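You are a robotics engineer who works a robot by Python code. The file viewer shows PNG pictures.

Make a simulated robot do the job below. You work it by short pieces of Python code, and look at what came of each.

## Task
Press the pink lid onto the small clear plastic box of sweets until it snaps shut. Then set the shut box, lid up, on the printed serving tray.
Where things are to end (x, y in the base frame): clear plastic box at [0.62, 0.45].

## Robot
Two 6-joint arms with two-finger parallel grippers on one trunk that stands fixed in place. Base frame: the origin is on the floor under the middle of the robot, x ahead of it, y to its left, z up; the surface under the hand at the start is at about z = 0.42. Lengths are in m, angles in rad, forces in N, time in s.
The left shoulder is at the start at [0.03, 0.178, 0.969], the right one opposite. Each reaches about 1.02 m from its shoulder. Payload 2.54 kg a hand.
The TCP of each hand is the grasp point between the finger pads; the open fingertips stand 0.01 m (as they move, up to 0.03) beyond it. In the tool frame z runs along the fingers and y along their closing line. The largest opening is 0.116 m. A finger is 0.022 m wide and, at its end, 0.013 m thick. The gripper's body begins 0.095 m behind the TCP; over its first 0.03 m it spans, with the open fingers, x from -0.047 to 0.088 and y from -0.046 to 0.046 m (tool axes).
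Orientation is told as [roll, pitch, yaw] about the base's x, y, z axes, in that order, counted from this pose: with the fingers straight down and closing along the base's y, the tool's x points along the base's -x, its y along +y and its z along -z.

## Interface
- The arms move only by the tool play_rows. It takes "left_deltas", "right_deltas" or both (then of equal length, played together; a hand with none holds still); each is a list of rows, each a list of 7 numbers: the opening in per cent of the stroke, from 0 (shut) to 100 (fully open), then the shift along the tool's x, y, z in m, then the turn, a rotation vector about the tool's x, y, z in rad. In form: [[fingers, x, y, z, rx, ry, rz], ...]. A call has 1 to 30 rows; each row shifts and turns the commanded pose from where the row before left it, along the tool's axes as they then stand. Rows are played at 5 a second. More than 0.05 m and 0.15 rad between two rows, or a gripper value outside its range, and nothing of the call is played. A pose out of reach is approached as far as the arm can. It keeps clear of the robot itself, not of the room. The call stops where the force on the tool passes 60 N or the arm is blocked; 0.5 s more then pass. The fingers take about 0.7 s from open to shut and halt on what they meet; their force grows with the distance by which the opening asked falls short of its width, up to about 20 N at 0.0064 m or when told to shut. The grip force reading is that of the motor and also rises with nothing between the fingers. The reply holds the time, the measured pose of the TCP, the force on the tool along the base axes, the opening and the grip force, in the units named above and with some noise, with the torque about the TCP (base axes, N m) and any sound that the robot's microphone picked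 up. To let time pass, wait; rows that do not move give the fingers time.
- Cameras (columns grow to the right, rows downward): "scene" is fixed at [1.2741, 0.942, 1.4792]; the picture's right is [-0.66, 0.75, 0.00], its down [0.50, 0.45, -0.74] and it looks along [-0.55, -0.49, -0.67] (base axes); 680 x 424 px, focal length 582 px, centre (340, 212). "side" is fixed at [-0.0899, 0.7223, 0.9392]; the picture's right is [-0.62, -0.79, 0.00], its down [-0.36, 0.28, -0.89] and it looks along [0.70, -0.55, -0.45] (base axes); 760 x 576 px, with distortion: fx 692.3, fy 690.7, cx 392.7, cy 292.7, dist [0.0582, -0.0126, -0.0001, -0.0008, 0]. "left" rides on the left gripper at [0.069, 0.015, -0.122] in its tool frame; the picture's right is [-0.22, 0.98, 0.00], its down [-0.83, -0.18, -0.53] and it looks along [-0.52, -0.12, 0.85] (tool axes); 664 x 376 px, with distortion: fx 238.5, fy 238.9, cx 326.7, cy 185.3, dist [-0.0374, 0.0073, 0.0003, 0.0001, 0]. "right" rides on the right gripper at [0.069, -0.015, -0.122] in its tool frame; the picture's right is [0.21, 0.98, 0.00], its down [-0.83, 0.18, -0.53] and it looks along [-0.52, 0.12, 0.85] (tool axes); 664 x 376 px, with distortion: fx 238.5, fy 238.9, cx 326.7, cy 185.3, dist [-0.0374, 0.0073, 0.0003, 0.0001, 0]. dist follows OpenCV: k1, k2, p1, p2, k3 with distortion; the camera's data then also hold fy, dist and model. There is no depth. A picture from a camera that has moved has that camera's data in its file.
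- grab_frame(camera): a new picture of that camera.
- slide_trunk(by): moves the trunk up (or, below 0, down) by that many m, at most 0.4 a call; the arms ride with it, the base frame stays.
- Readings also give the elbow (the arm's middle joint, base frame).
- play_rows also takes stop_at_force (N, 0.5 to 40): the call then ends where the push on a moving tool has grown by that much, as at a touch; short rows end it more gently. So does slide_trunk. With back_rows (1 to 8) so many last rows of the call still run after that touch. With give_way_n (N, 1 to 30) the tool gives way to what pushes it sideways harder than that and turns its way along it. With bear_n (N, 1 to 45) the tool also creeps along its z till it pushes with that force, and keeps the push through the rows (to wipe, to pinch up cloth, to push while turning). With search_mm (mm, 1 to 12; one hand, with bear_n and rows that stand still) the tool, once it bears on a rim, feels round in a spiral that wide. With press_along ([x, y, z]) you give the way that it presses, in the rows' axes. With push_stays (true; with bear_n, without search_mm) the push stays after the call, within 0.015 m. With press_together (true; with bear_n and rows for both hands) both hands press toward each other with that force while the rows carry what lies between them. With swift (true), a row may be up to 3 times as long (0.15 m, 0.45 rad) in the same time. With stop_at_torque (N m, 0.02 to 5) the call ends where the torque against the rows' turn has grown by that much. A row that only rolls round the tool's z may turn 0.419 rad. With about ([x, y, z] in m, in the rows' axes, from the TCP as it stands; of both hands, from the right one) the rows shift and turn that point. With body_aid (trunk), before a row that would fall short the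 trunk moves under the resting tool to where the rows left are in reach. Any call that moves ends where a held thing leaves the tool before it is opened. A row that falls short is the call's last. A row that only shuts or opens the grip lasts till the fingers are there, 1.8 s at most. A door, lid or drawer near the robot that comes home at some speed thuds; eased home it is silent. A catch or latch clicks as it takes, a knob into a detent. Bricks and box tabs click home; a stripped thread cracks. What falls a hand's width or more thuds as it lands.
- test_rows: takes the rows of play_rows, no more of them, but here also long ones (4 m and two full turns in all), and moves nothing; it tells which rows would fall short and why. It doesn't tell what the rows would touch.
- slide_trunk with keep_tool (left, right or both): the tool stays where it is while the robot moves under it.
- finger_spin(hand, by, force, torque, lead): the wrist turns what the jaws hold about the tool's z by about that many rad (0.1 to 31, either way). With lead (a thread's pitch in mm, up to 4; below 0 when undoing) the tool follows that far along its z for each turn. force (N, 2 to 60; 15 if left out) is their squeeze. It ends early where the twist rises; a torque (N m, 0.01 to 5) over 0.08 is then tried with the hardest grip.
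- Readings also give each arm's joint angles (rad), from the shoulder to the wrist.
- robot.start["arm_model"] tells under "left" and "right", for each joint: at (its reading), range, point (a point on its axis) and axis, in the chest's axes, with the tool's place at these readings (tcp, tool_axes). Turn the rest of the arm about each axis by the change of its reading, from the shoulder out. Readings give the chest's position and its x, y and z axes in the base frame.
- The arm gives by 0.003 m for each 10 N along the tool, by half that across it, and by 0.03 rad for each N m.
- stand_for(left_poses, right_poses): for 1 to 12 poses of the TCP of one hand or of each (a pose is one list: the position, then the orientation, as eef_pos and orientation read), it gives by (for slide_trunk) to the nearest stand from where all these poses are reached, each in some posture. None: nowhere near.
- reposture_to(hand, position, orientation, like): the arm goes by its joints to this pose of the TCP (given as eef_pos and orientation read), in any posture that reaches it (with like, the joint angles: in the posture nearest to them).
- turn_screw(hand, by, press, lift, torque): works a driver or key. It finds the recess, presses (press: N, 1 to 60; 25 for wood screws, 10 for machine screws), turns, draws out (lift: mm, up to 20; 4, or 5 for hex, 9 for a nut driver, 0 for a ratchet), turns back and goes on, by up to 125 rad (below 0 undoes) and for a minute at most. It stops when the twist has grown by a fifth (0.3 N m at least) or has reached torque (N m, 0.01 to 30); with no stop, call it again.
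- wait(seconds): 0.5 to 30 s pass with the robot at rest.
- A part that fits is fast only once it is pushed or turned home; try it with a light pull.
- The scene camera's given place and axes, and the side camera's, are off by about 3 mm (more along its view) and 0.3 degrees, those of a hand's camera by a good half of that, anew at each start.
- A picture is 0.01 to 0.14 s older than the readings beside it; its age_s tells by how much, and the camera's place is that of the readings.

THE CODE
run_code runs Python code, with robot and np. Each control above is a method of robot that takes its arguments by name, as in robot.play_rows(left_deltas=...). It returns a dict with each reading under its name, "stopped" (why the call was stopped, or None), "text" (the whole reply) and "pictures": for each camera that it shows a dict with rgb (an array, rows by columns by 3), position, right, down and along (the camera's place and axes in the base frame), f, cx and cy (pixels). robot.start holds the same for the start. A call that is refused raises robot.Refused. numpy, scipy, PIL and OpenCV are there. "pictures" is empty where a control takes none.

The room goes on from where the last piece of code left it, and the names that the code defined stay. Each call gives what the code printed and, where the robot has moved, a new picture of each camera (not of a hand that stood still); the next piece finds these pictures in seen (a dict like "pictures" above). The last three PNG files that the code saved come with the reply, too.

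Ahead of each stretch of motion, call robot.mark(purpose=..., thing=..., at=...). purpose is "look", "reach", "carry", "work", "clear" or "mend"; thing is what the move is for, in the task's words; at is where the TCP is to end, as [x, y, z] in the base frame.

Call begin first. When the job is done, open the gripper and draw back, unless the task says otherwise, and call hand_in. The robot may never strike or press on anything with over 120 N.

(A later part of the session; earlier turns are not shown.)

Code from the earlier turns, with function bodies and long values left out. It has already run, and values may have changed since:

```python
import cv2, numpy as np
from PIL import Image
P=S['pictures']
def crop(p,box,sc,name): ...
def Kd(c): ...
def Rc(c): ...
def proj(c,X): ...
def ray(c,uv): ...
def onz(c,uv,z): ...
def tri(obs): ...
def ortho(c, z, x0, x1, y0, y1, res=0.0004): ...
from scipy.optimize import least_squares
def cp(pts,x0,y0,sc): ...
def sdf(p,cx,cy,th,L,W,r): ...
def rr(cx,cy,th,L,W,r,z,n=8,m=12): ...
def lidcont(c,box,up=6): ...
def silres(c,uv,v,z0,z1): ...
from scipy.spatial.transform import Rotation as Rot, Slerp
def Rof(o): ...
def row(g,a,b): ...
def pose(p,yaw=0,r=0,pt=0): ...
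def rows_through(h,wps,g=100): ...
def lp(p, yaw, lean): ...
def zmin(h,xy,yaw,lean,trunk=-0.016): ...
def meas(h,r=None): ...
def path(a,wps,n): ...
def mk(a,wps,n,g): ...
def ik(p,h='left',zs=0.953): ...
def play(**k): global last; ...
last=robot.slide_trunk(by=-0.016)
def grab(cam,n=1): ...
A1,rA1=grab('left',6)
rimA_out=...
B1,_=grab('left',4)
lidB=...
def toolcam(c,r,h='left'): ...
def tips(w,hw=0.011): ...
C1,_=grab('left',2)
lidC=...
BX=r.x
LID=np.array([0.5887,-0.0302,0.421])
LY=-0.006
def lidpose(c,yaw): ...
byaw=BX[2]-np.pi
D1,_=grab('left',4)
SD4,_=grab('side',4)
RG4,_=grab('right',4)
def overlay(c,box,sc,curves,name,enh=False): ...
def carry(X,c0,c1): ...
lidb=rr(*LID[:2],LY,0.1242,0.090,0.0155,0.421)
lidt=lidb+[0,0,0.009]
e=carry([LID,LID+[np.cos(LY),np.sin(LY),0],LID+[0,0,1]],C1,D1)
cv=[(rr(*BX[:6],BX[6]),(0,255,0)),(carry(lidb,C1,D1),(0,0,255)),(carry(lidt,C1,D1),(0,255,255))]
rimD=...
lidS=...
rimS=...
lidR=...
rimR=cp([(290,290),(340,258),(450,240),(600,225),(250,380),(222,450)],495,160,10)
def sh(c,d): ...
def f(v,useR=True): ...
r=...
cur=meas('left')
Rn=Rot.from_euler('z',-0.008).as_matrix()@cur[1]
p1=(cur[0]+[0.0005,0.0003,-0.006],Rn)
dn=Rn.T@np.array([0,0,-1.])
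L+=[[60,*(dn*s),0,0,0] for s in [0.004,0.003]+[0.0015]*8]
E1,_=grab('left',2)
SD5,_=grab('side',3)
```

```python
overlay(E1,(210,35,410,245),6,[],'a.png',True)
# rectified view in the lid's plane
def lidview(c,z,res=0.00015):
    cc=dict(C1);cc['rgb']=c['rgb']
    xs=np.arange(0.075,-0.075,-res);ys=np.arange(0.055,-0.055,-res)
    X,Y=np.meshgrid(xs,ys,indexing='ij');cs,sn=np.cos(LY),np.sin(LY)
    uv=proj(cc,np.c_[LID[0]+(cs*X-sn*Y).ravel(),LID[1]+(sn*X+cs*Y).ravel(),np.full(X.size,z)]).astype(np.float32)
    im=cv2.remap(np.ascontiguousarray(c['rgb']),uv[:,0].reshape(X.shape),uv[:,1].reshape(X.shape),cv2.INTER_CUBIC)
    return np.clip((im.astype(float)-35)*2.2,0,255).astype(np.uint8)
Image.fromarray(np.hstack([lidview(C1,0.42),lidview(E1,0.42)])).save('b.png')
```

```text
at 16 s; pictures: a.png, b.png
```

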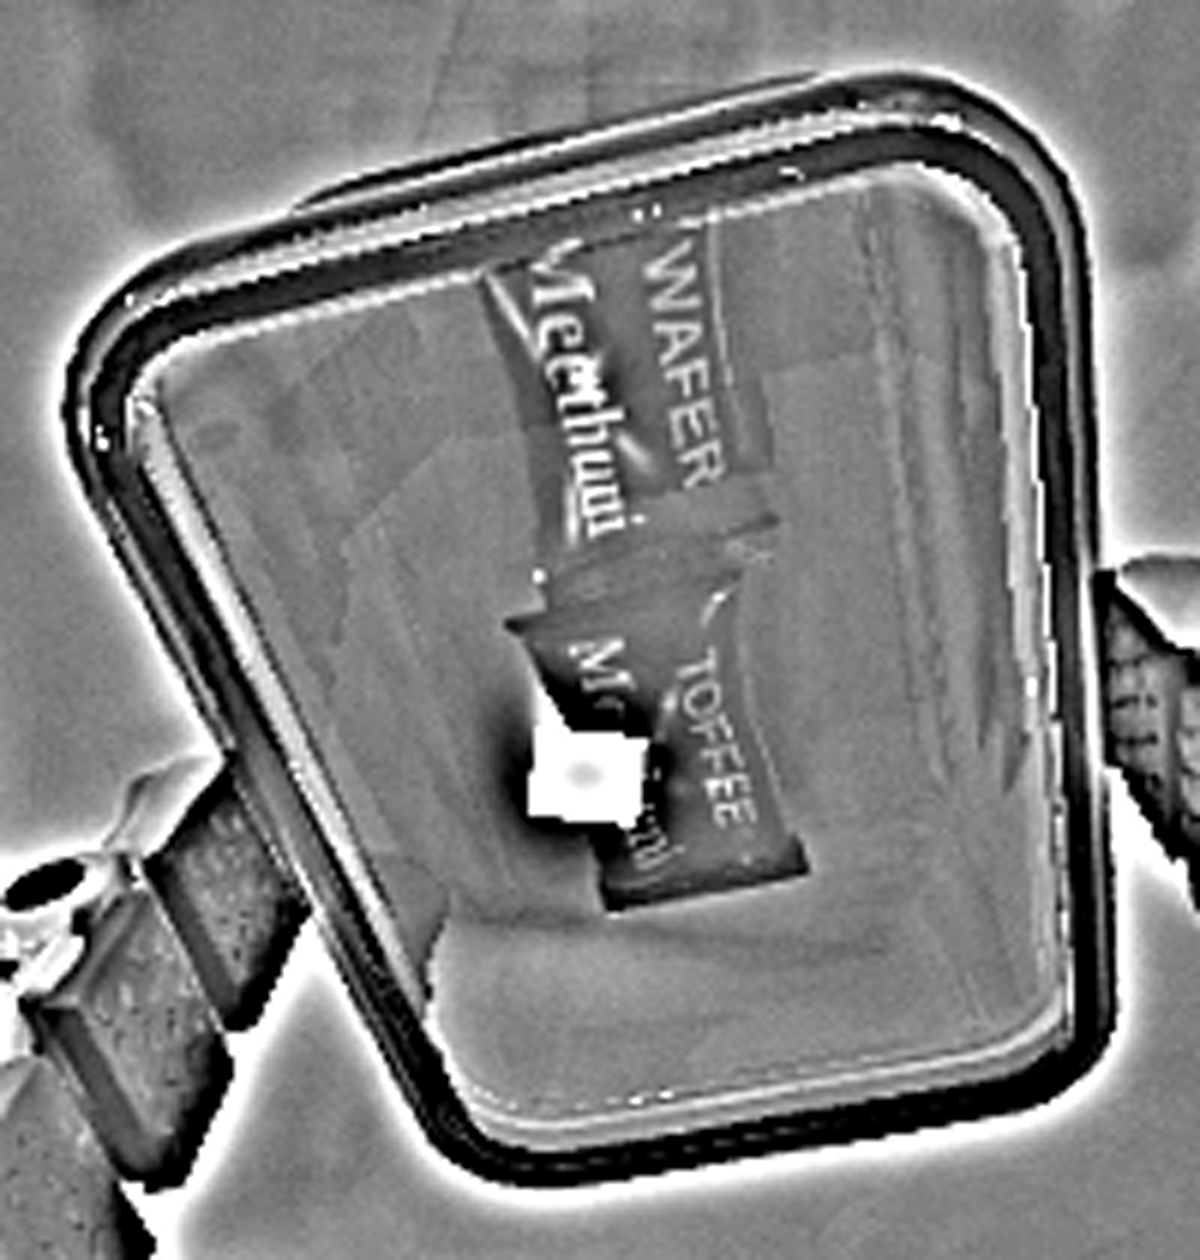

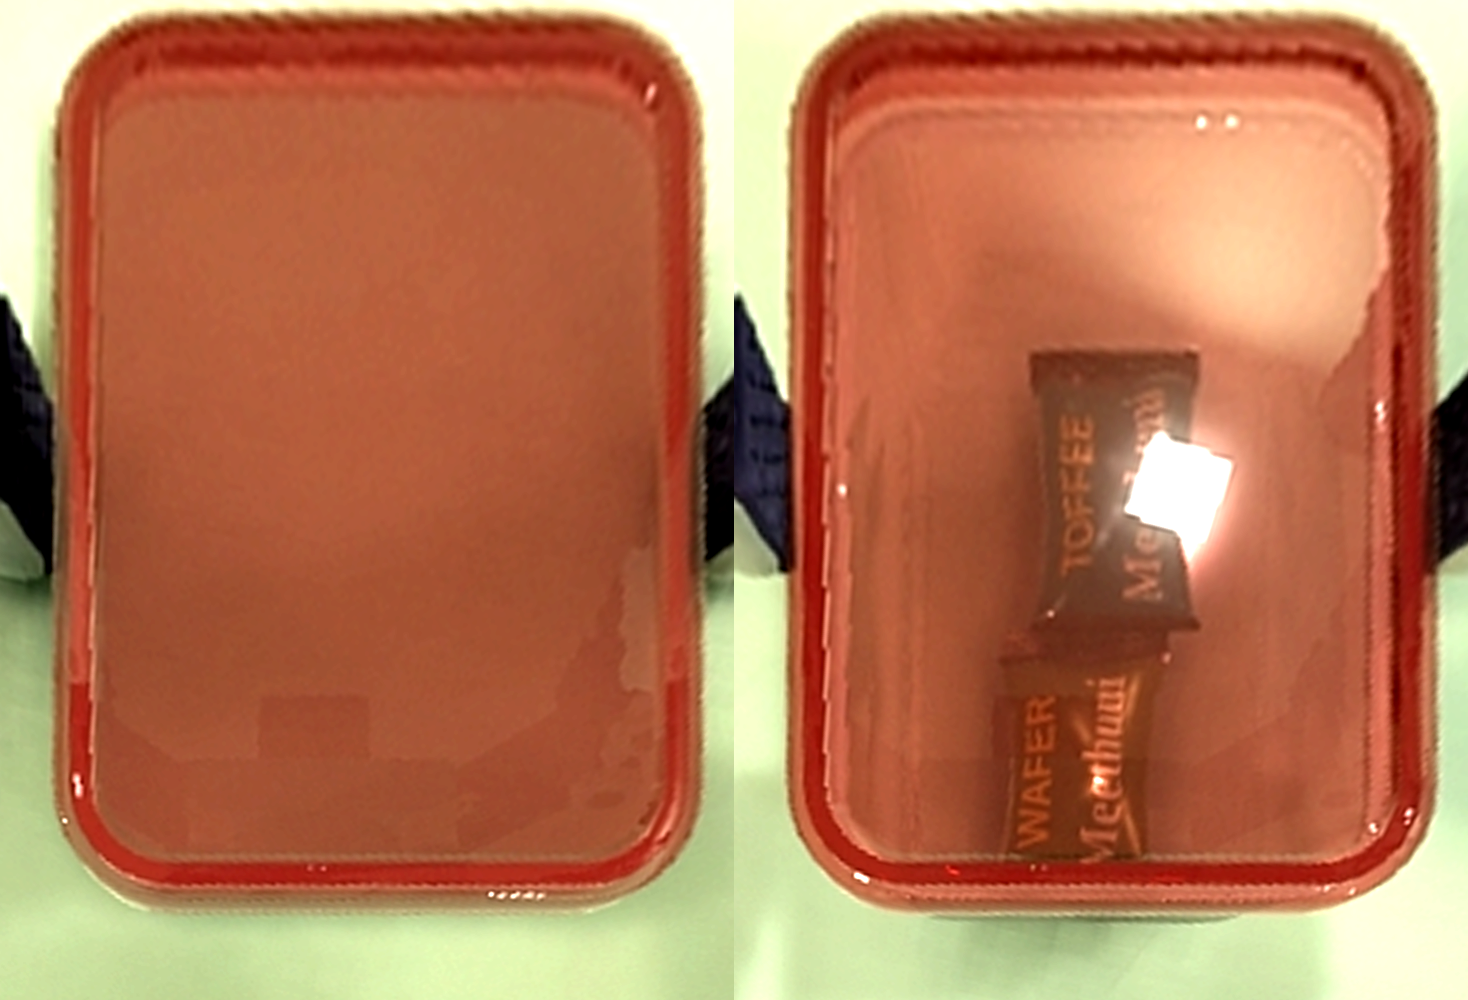

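```python
cur=meas('left');Rn=cur[1];dn=Rn.T@np.array([0,0,-1.])
L=[[60,*(Rn.T@np.array([-0.0005,-0.0004,-0.001])),0,0,0]]+[[60,*(dn*0.0015),0,0,0]]*8+[[60,0,0,0,0,0,0]]*2
play(left_deltas=L,stop_at_force=35);rF=last
F1,_=grab('left',2); SD6,_=grab('side',3)
crop(F1,(170,10,470,260),4,'a.png');crop(SD6,(330,250,460,350),9,'b.png')
```

```text
time: 18.2
left_eef_pos: [0.6357, 0.1568, 0.4815]
left_orientation: [0.0, -0.157, -1.215]
left_contact_force: [-0.6, 1.3, 16.6]
left_mean force: [0.44, 0.98, 16.7]
left_moment: [-0.04, 0.02, 0.2]
left_width: 0.0925
left_gripper_force: 19.2
left_joint angles: [0.026, 1.384, 0.0, 2.686, 0.148, 1.517, -1.246]
left_elbow: [0.3763, 0.1895, 1.0192]
right_eef_pos: [0.5409, -0.3018, 0.7025]
right_orientation: [0.001, 0.004, 0.0]
right_contact_force: [-0.5, 0.4, -0.3]
right_mean force: [-0.09, -0.13, -0.1]
right_moment: [0.01, -0.01, 0.01]
right_width: 0.1162
right_gripper_force: 0.0
right_joint angles: [0.237, 0.726, 0.0, 2.527, 0.0, 1.569, -0.237]
right_elbow: [0.2588, -0.2347, 1.2164]
left joints allow a turn about the tool's z of: [1.745, -4.189]
trunk travel left (down, up): [-0.001, 0.539]
chest position: [0.0019, -0.001, 0.952]
chest axes: [[1.0, 0.0, -0.0022], [0.0, 1.0, 0.0007], [0.0022, -0.0007, 1.0]]
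heard: snap
at 18 s; pictures: scene, left, side, a.png, b.png
```

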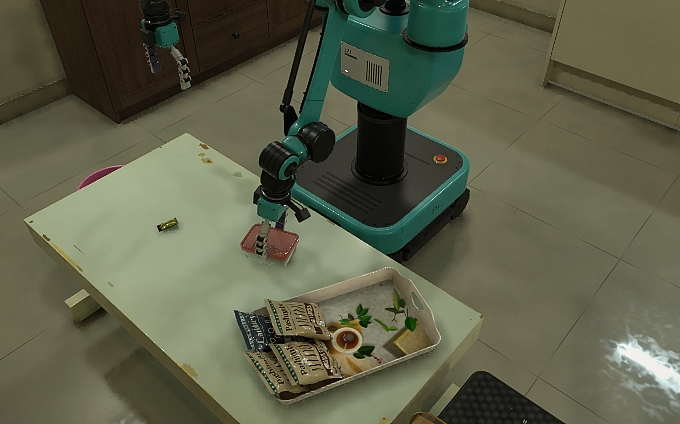

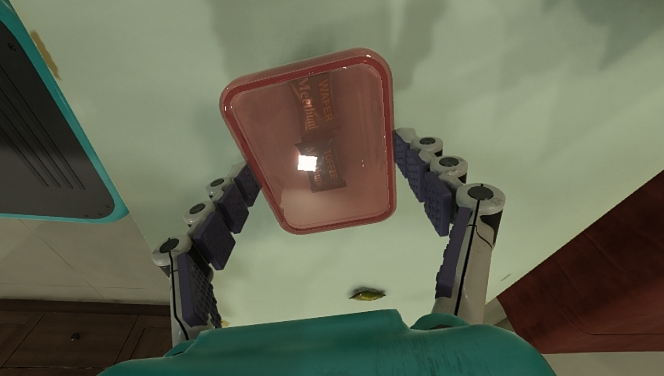

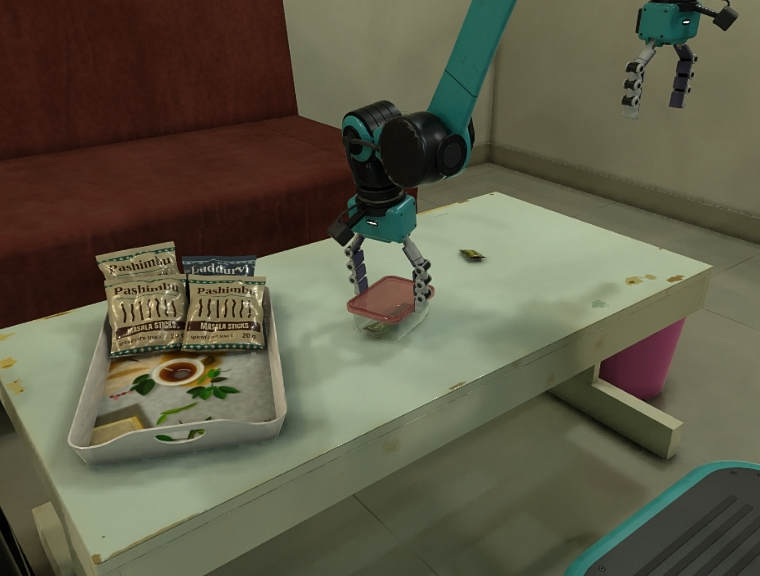

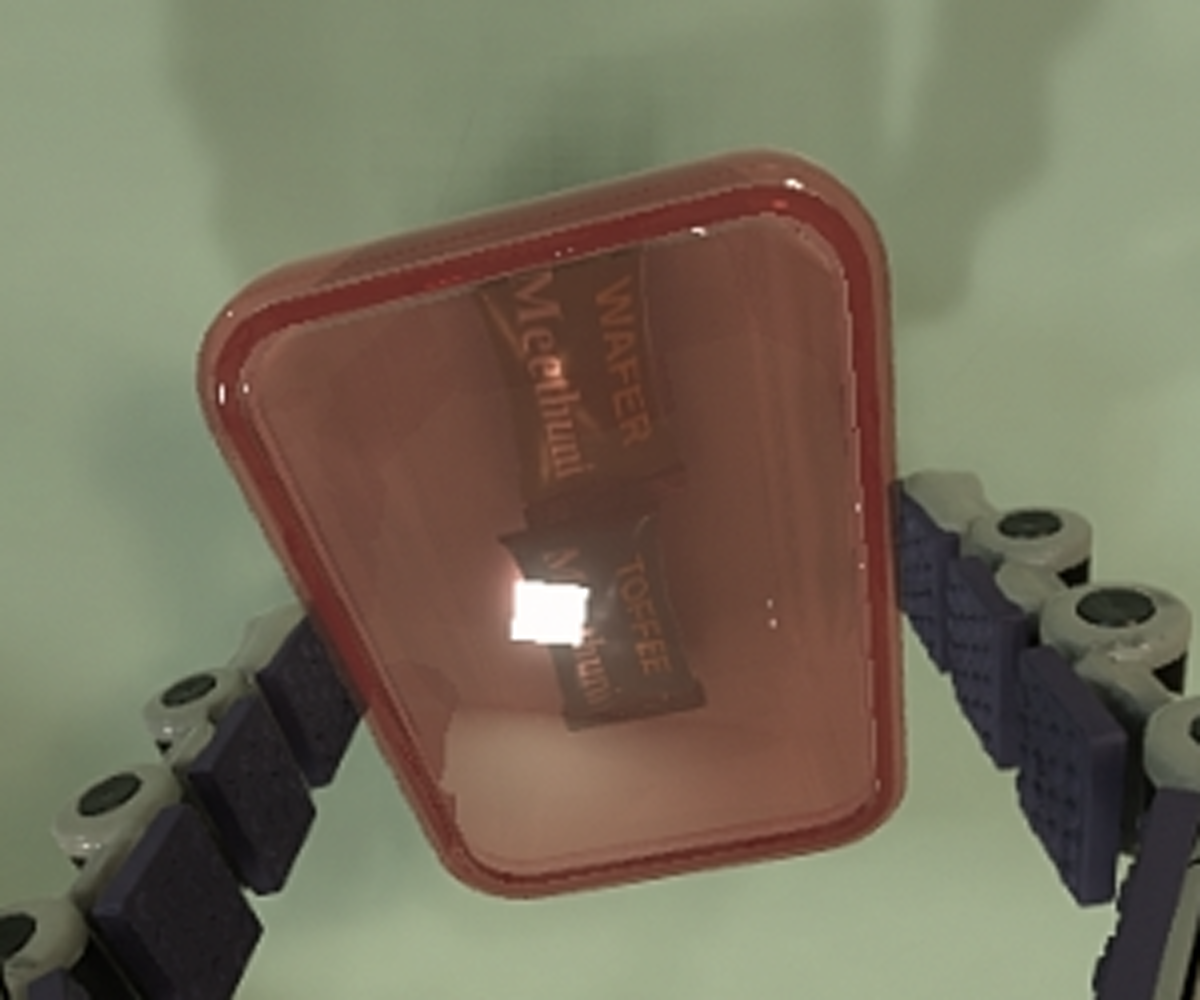

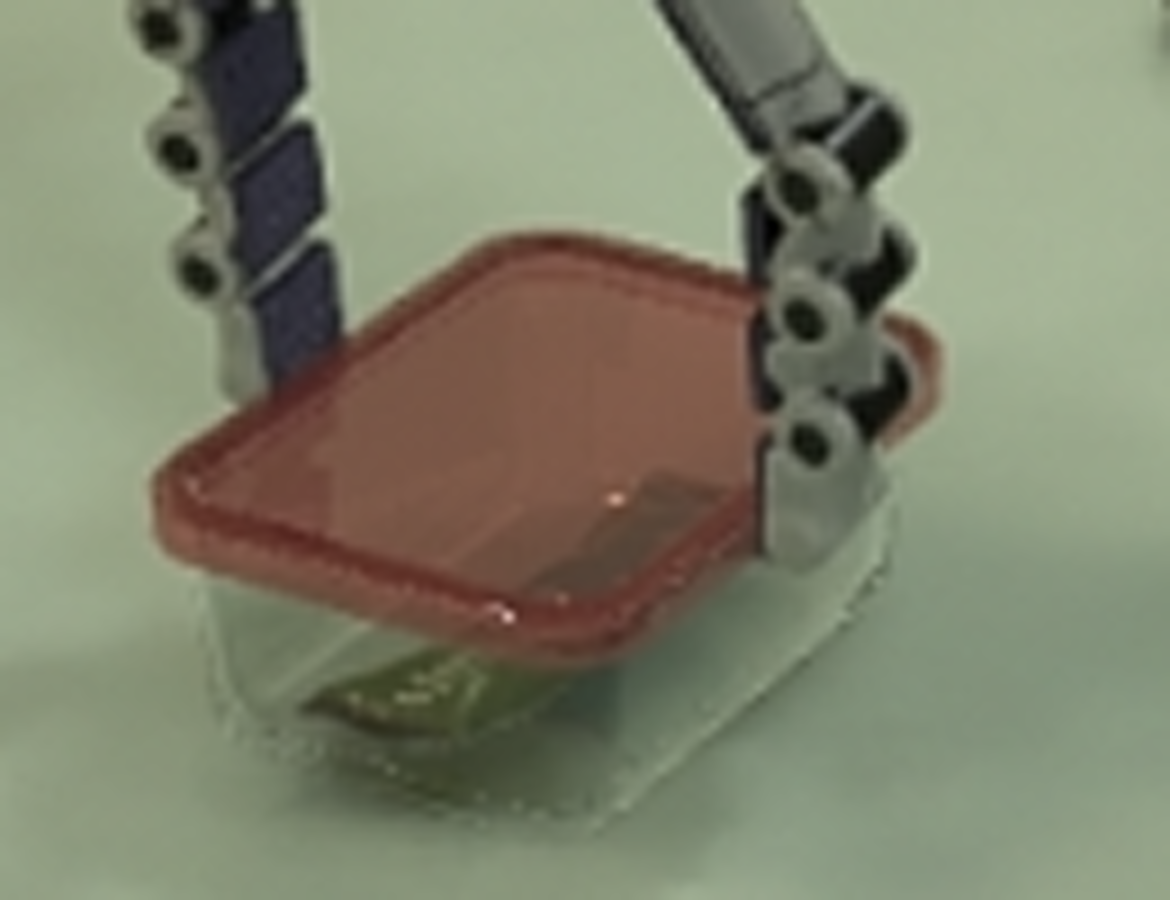

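```python
cur=meas('left');Rn=cur[1];dn=Rn.T@np.array([0,0,-1.])
robot.mark(purpose='carry',thing='clear plastic box',at=[0.617,0.452,0.486])
play(left_deltas=[[60,*(-dn*s),0,0,0] for s in[0.004,0.006,0.008,0.007]]);rG=last
G1,_=grab('left',2); SD7,_=grab('side',3)
crop(SD7,(330,240,460,350),9,'b.png')
print('cup',tri([(P['side'],cp([(512,608)],50,220,4)[0]),(P['left'],(375.3,200)),(A1,(603,113))]))
print('rim corner',tri([(P['side'],cp([(935,785)],50,220,4)[0]),(P['scene'],cp([(855,87)],220,250,5)[0]),(P['left'],(343,119.5))]))
rs=cp([(944,740),(915,540),(880,310)],50,220,4); rl=np.array([(336,130),(322,185),(308,240)]); rc_=cp([(800,100),(560,178),(330,250)],220,250,5)
n=np.array([0.416,0.909])
for z in[0.46,0.47,0.48]: print(z,[((onz(c,u,z)[:,:2]-[0.62,0.45])@n) for c,u in[(P['side'],rs),(P['left'],rl),(P['scene'],rc_)]])
cv=[(rr(0.62,0.45,-0.43,0.105,0.073,0.012,0.423),(0,255,0)),(rr(0.62,0.45,-0.43,0.125,0.091,0.016,0.47),(255,0,0))]
overlay(P['left'],(290,100,450,290),5,cv,'a.png');overlay(P['scene'],(220,250,460,415),4,cv,'c.png')
```

```text
time: 19.5
left_eef_pos: [0.636, 0.1562, 0.5006]
left_orientation: [0.002, -0.156, -1.224]
left_contact_force: [0.1, 0.1, 0.3]
left_moment: [-0.03, -0.01, 0.01]
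left_width: 0.0925
left_gripper_force: 19.4
left_joint angles: [0.024, 1.332, 0.0, 2.674, 0.147, 1.517, -1.251]
left_elbow: [0.3713, 0.1865, 1.0366]
right_eef_pos: [0.5413, -0.3015, 0.7024]
right_orientation: [0.001, 0.004, 0.0]
right_contact_force: [-0.2, -0.2, 0.0]
right_moment: [0.04, 0.02, 0.03]
right_width: 0.1162
right_gripper_force: 0.1
right_joint angles: [0.237, 0.724, 0.0, 2.527, 0.0, 1.569, -0.237]
right_elbow: [0.2554, -0.231, 1.2188]
left joints allow a turn about the tool's z of: [1.745, -4.189]
trunk travel left (down, up): [-0.001, 0.539]
chest position: [0.0024, -0.0005, 0.9516]
chest axes: [[1.0, 0.0, -0.0037], [0.0, 1.0, 0.0004], [0.0037, -0.0004, 1.0]]
cup (array([0.7025, 0.465 , 0.4246]), [array([ 0.6, -0.3]), array([ 0.2, -1.5]), array([-0.2,  2.8])])
rim corner (array([0.4986, 0.4202, 0.4527]), [array([ 0.4, -1.6]), array([2.2, 1.2]), array([-2.3,  1. ])])
0.46 [array([-0.0809, -0.0825, -0.0844]), array([-0.0825, -0.0836, -0.0852]), array([-0.0806, -0.0822, -0.0852])]
0.47 [array([-0.0802, -0.0818, -0.0837]), array([-0.0837, -0.0847, -0.0862]), array([-0.0728, -0.0744, -0.0773])]
0.48 [array([-0.0795, -0.0811, -0.0829]), array([-0.0848, -0.0858, -0.0873]), array([-0.0649, -0.0665, -0.0694])]
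at 19 s; pictures: scene, left, side, b.png, a.png, c.png
```

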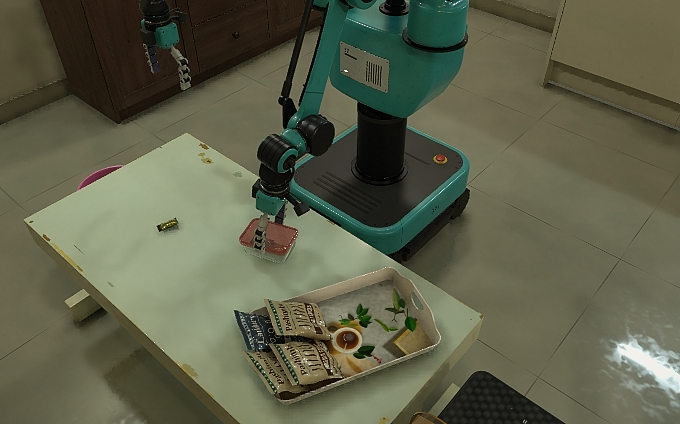

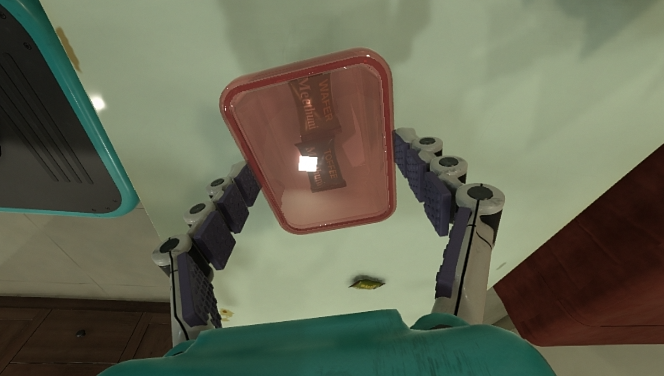

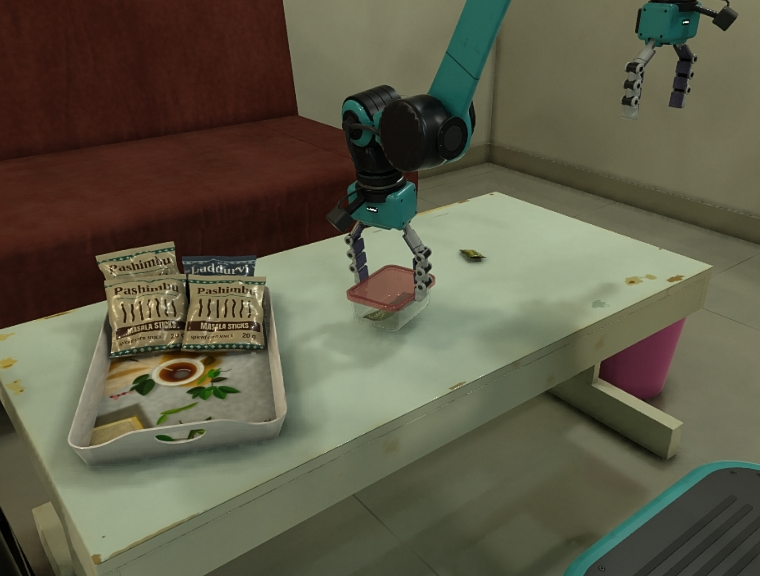

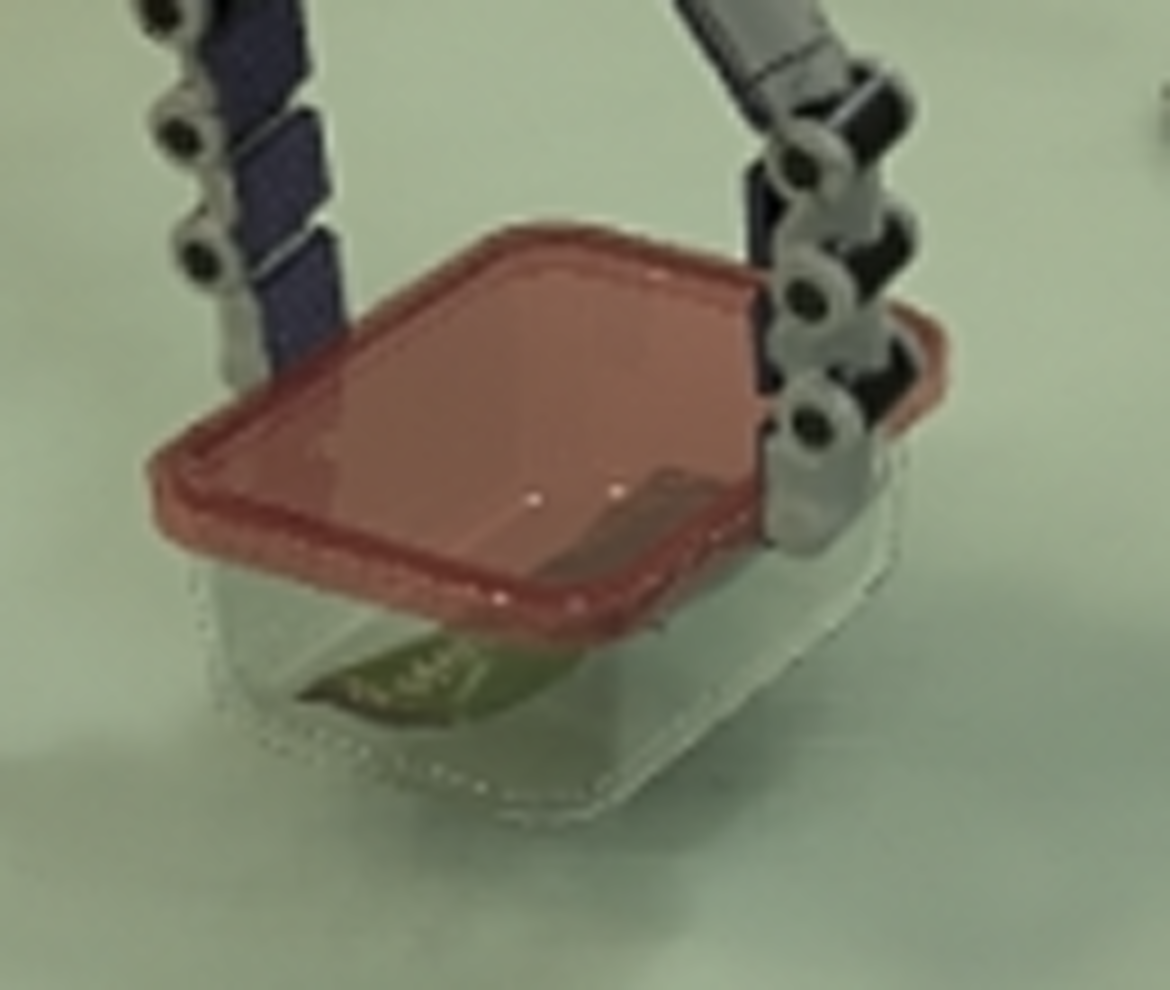

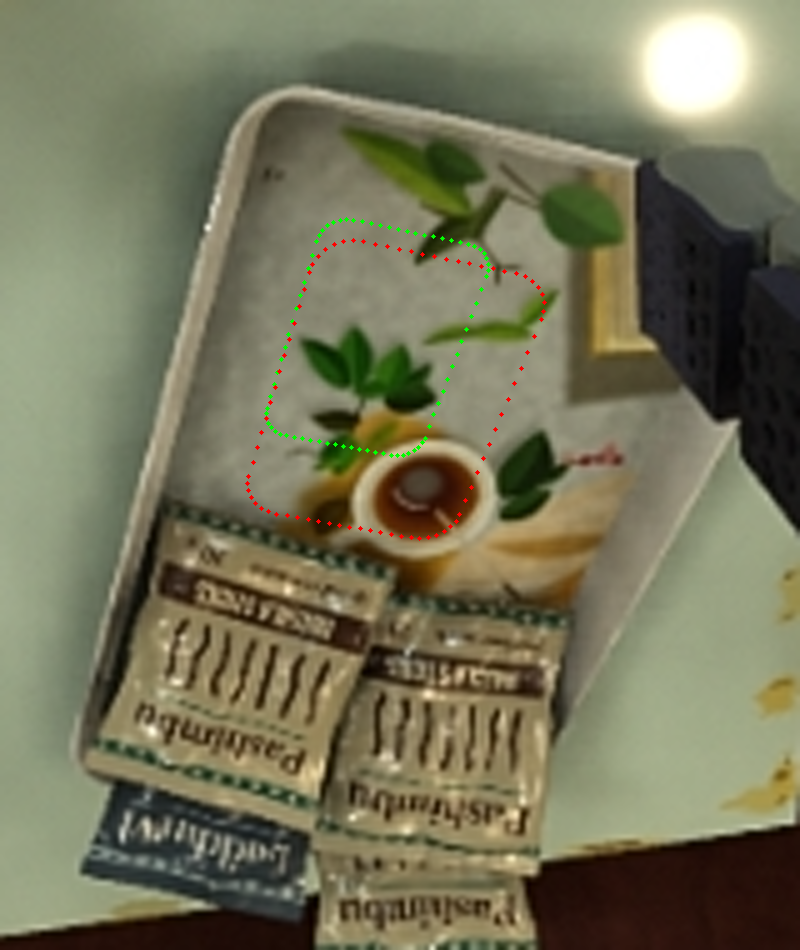

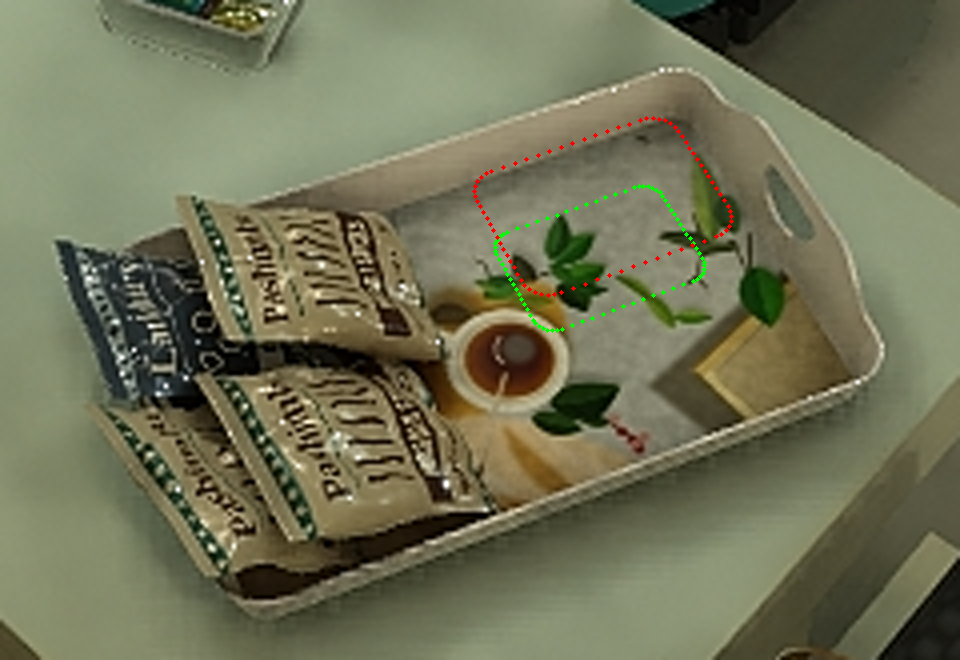

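```python
cur=meas('left');y0=rG['left_orientation'][2]
off=np.array([0.6360-0.6372,0.1562-0.1535,0])
def bp(x,y,z,yaw):
    Rz=Rot.from_euler('z',yaw-y0).as_matrix()
    return (np.array([x,y,z])+Rz@off,Rz@cur[1])
T=bp(0.62,0.45,0.497,-0.44)
L=mk(cur,[bp(0.632,0.20,0.548,-1.1),bp(0.618,0.33,0.563,-0.68),bp(0.619,0.44,0.548,-0.45),T],18,60)
dn=T[1].T@np.array([0,0,-1.])
L2=[[60,*(dn*s),0,0,0] for s in[0.004,0.003]+[0.0015]*8]
t=robot.test_rows(left_deltas=L+L2);print(t['text'],T[0])
assert 'every row' in t['text']
robot.mark(purpose='carry',thing='clear plastic box',at=[T[0][0],T[0][1],0.4845])
last=robot.play_rows(left_deltas=L);print(last['left_eef_pos'],last['left_width'],last['stopped'],last['text'][-80:])
if not last['stopped']:
    play(left_deltas=L2,stop_at_force=3.5)
rH=last
H1,_=grab('left',2); SD8,_=grab('side',3)
crop(SD8,(60,270,310,480),5,'b.png')
```

```text
every row is in reach [0.6172 0.4511 0.497 ]
[0.6149, 0.4528, 0.4983] 0.0925 None 8]
chest axes: [[1.0, 0.0, -0.0035], [0.0, 1.0, -0.0006], [0.0035, 0.0006, 1.0]]
time: 25.7
left_eef_pos: [0.6161, 0.4524, 0.4865]
left_orientation: [0.004, -0.155, -0.435]
left_contact_force: [-1.0, -0.1, 0.5]
left_moment: [-0.05, -0.06, 0.02]
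left_width: 0.0925
left_gripper_force: 19.0
left_joint angles: [0.483, 1.41, 0.0, 2.59, 0.124, 1.471, -0.925]
left_elbow: [0.3385, 0.343, 1.0112]
right_eef_pos: [0.5411, -0.3024, 0.7032]
right_orientation: [-0.001, 0.004, 0.0]
right_contact_force: [-0.5, -0.1, 0.0]
right_moment: [0.0, 0.0, -0.02]
right_width: 0.1162
right_gripper_force: 0.1
right_joint angles: [0.237, 0.724, 0.0, 2.527, 0.0, 1.569, -0.237]
right_elbow: [0.2554, -0.231, 1.2188]
left joints allow a turn about the tool's z of: [2.094, -3.84]
trunk travel left (down, up): [-0.001, 0.539]
chest position: [0.0034, -0.0007, 0.9517]
chest axes: [[1.0, 0.0, -0.0035], [0.0, 1.0, -0.0006], [0.0035, 0.0006, 1.0]]
stopped in row 8 (left hand): the force on the tool changed by as much as was asked; the commanded pose now lies on the row's line, as far along as the tool got
at 26 s; pictures: scene, left, side, b.png
```

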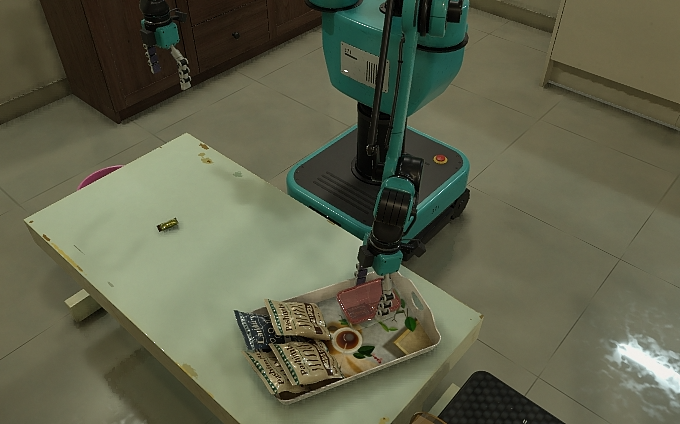

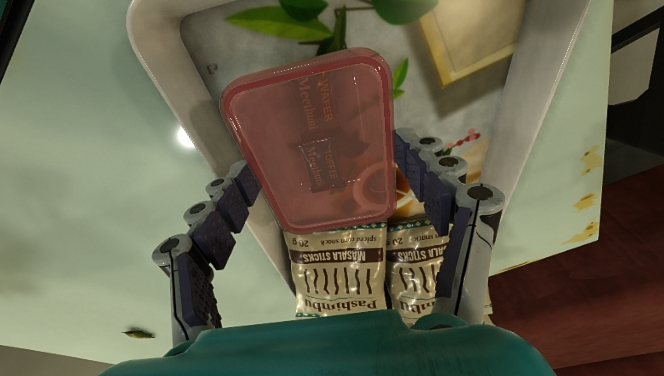

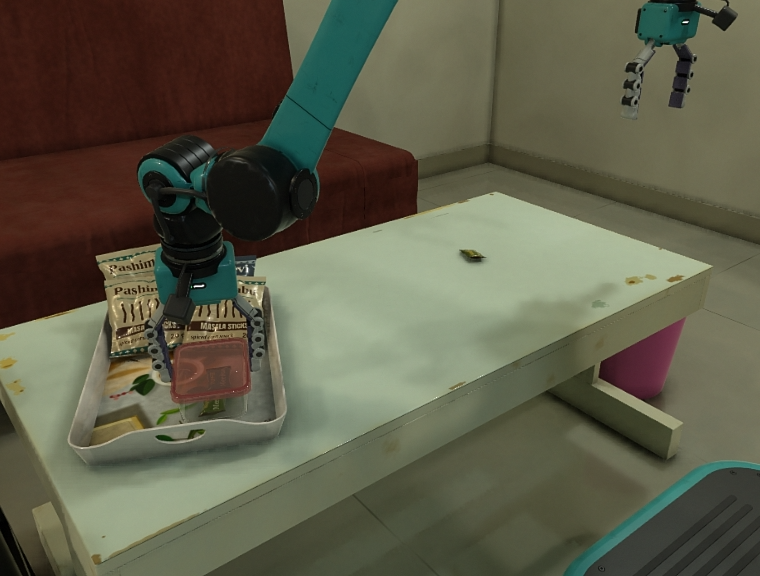

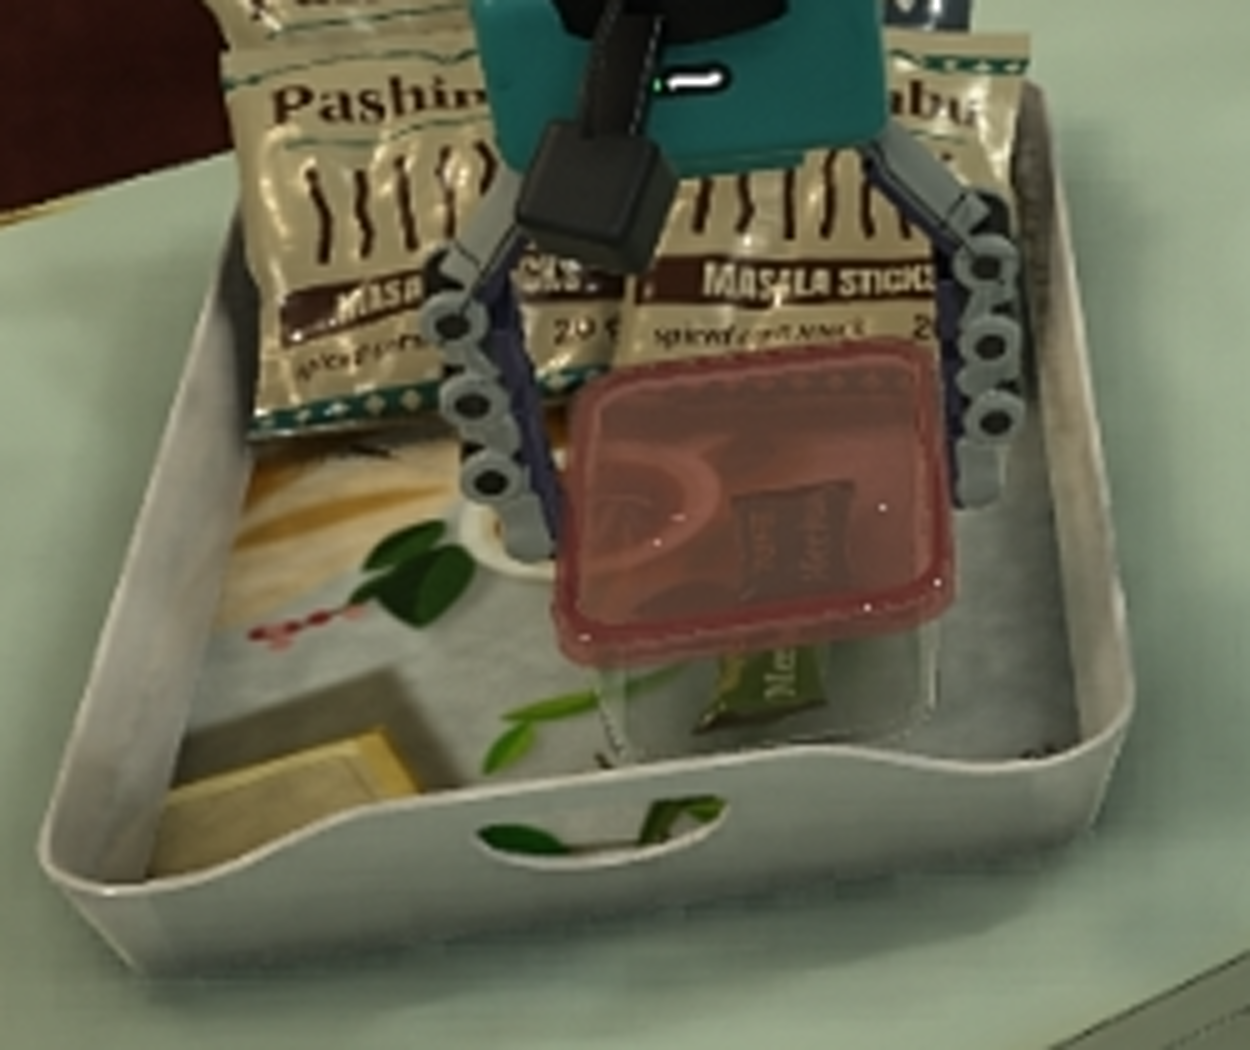

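```python
cur=meas('left');dn=cur[1].T@np.array([0,0,-1.])
E=lp([0.565,0.45,0.66],-0.435,0.08)
L=[[78,*(dn*0.0012),0,0,0],[85,0,0,0,0,0,0],[92,0,0,0,0,0,0],[92,0,0,0,0,0,0]]
robot.mark(purpose='clear',thing='clear plastic box',at=list(E[0]))
U=mk(cur,[(cur[0]+[-0.003,0.001,0.06],cur[1]),E],9,[92,92,96]+[100]*6)
print(robot.test_rows(left_deltas=L+U)['text'])
last=robot.play_rows(left_deltas=L);print(last['left_width'],last['left_contact_force'],last['stopped'],last['text'][-60:])
if last['left_width']>0.1: play(left_deltas=U)
Z1,_=grab('left',2); SD9,_=grab('side',3); SC9,_=grab('scene',2)
crop(SD9,(60,230,310,480),5,'b.png');crop(Z1,(250,60,430,210),7,'a.png')
d=np.abs(SD9['rgb'].astype(int)-P['side']['rgb'].astype(int)).max(2)
Image.fromarray(np.clip(d*3,0,255).astype(np.uint8)).save('c.png')
```

```text
every row is in reach
0.1067 [0.1, 0.0, 0.9] None , 0.0, -0.0035], [0.0, 1.0, -0.0006], [0.0035, 0.0006, 1.0]]
time: 30.4
left_eef_pos: [0.5641, 0.4492, 0.659]
left_orientation: [0.0, -0.082, -0.436]
left_contact_force: [-0.2, -0.8, 0.6]
left_moment: [-0.01, 0.04, -0.02]
left_width: 0.1155
left_gripper_force: 0.0
left_joint angles: [0.497, 0.934, 0.0, 2.484, 0.068, 1.518, -0.935]
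left_elbow: [0.2771, 0.3135, 1.1624]
right_eef_pos: [0.5411, -0.3025, 0.7032]
right_orientation: [-0.001, 0.004, 0.0]
right_contact_force: [-0.1, 0.5, 0.4]
right_moment: [0.02, 0.0, -0.05]
right_width: 0.1162
right_gripper_force: 0.1
right_joint angles: [0.237, 0.726, 0.0, 2.527, 0.0, 1.569, -0.237]
right_elbow: [0.2554, -0.231, 1.2188]
left joints allow a turn about the tool's z of: [1.92, -3.84]
trunk travel left (down, up): [-0.001, 0.539]
chest position: [0.0032, -0.0008, 0.9517]
chest axes: [[1.0, 0.0, -0.0033], [0.0, 1.0, -0.0005], [0.0033, 0.0005, 1.0]]
at 30 s; pictures: scene, left, side, b.png, a.png, c.png
```

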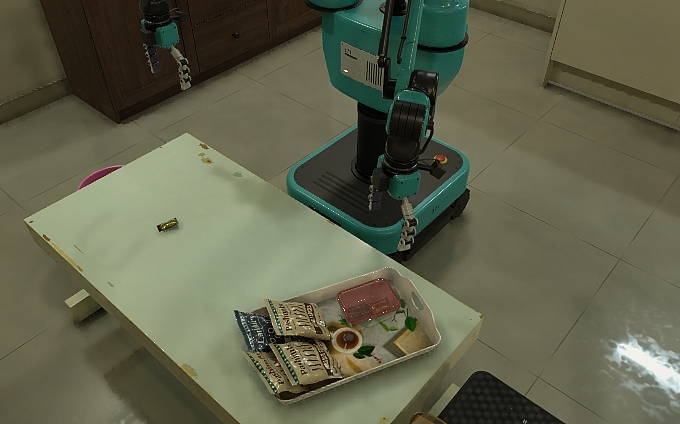

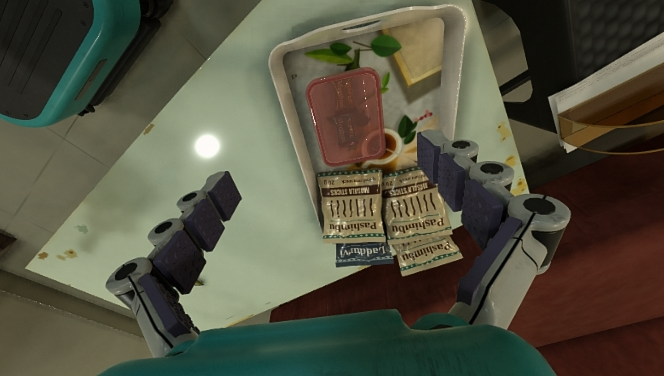

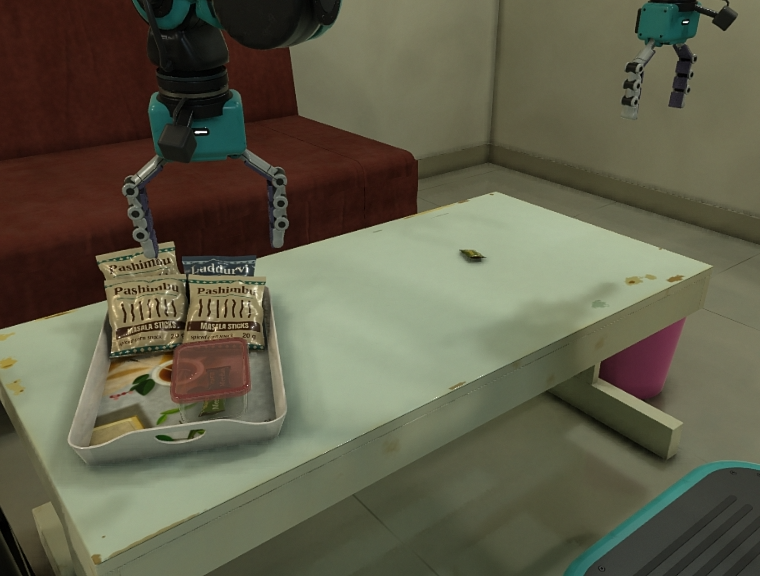

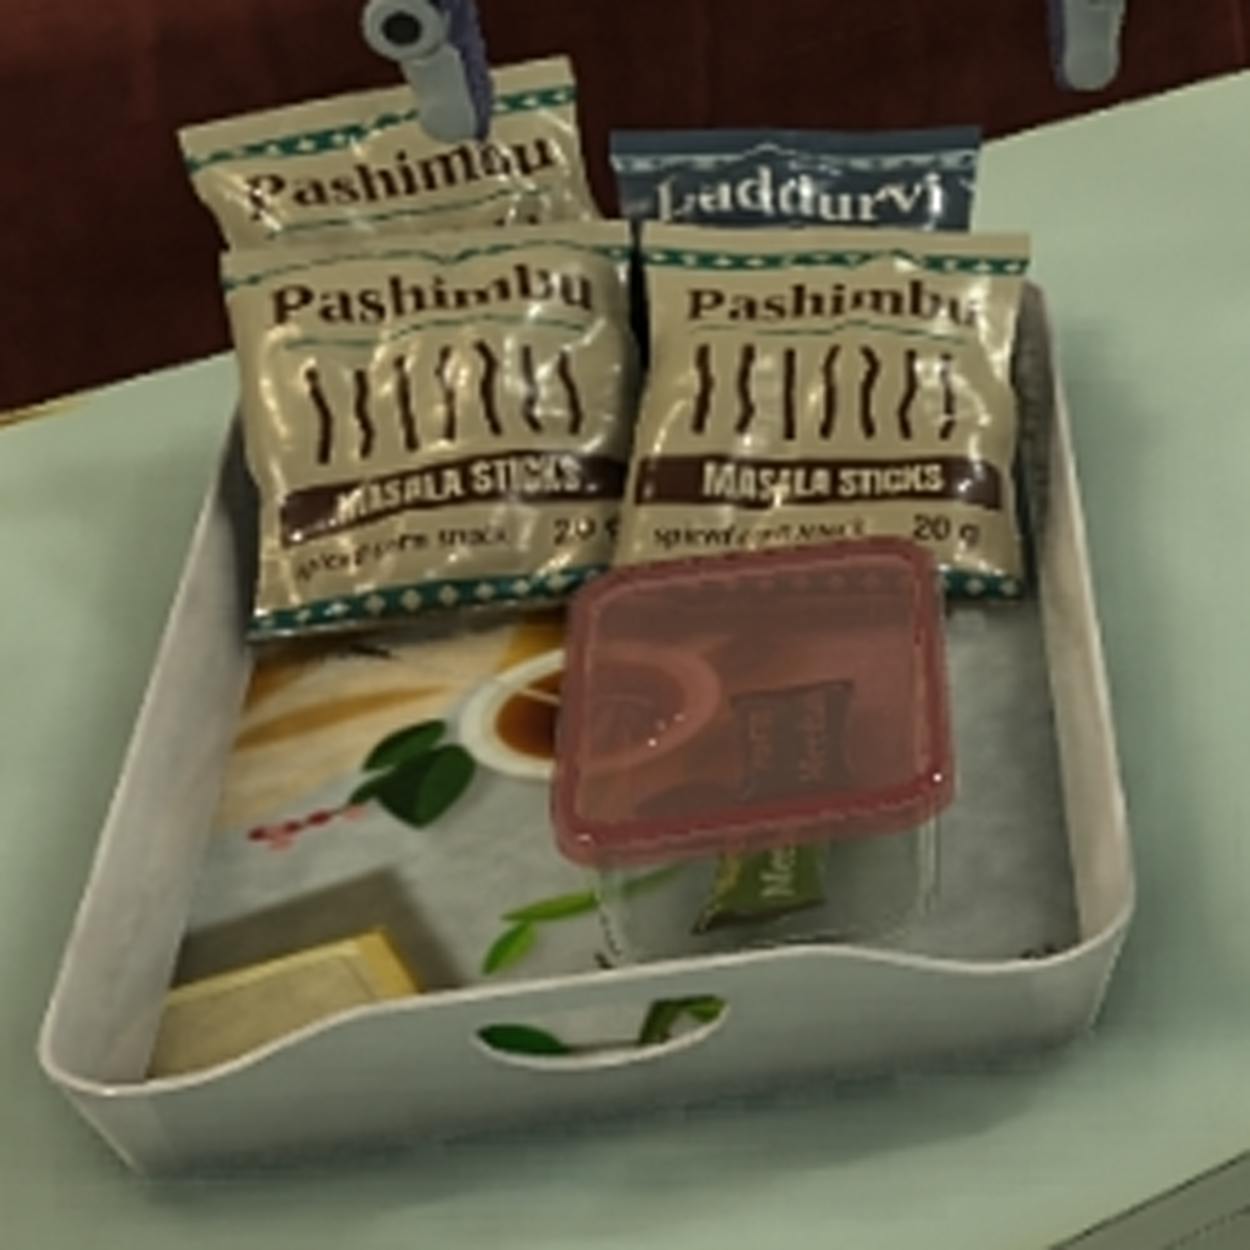

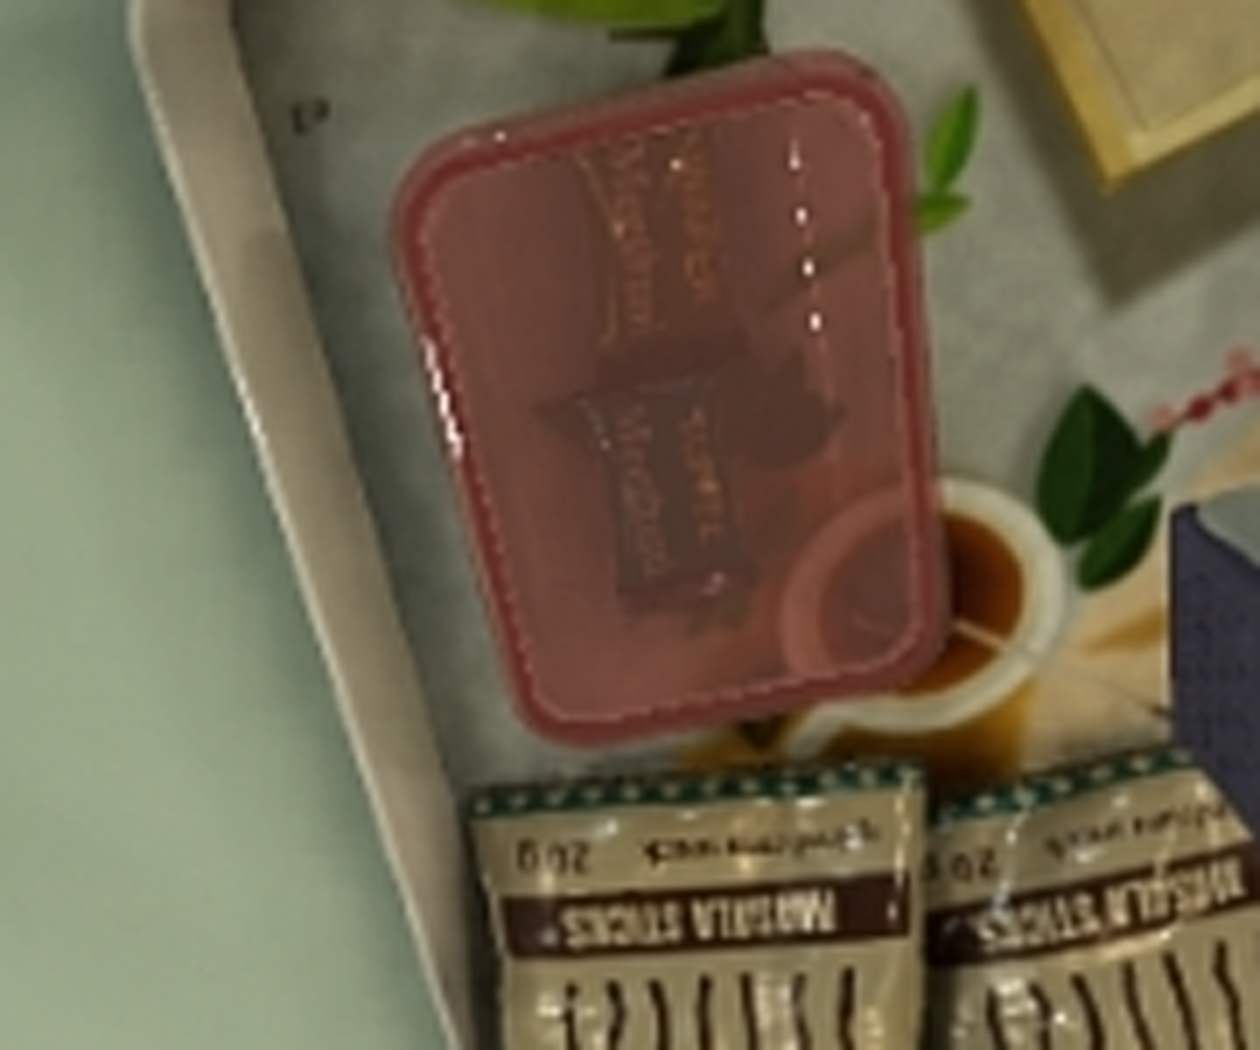

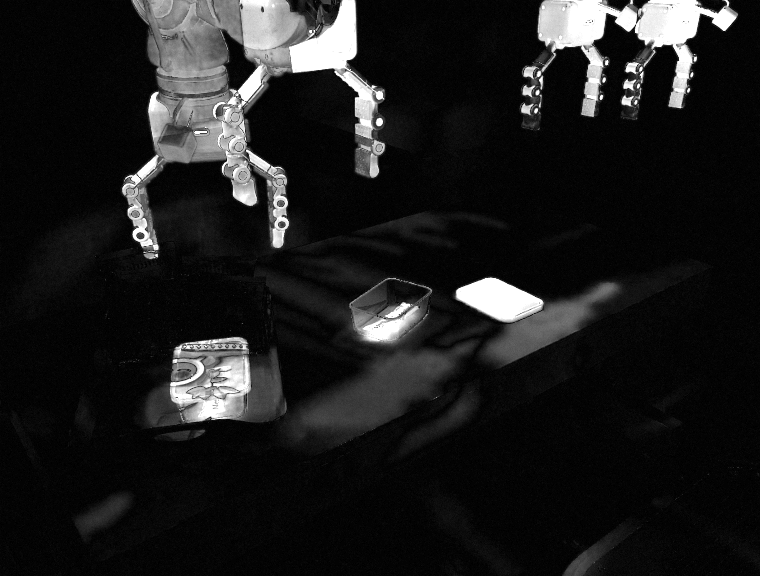

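```python
lz=cp([(388,225),(405,170),(450,133),(620,90),(800,46),(860,56),(905,105),(925,300),(950,600),(935,665),(885,697),(740,722),(590,748),(540,738),(508,695),(450,480)],250,60,7)
ls=cp([(550,810),(560,700),(570,605),(605,570),(750,550),(890,534),(935,555),(948,680),(957,780),(940,815),(890,835),(750,852),(610,867),(565,853)],60,230,5)
r=least_squares(lambda v:np.r_[silres(Z1,lz,[*v[:3],0.125,0.091,0.016],v[3],v[3]+0.008),silres(SD9,ls,[*v[:3],0.125,0.091,0.016],v[3],v[3]+0.008)],[0.62,0.45,-0.43,0.463]);print(r.x,r.fun.std())
```

```text
[ 0.6187  0.4511 -0.4391  0.464 ] 0.0006610260268834139
at 30 s; pictures: none, as the robot has not moved
```

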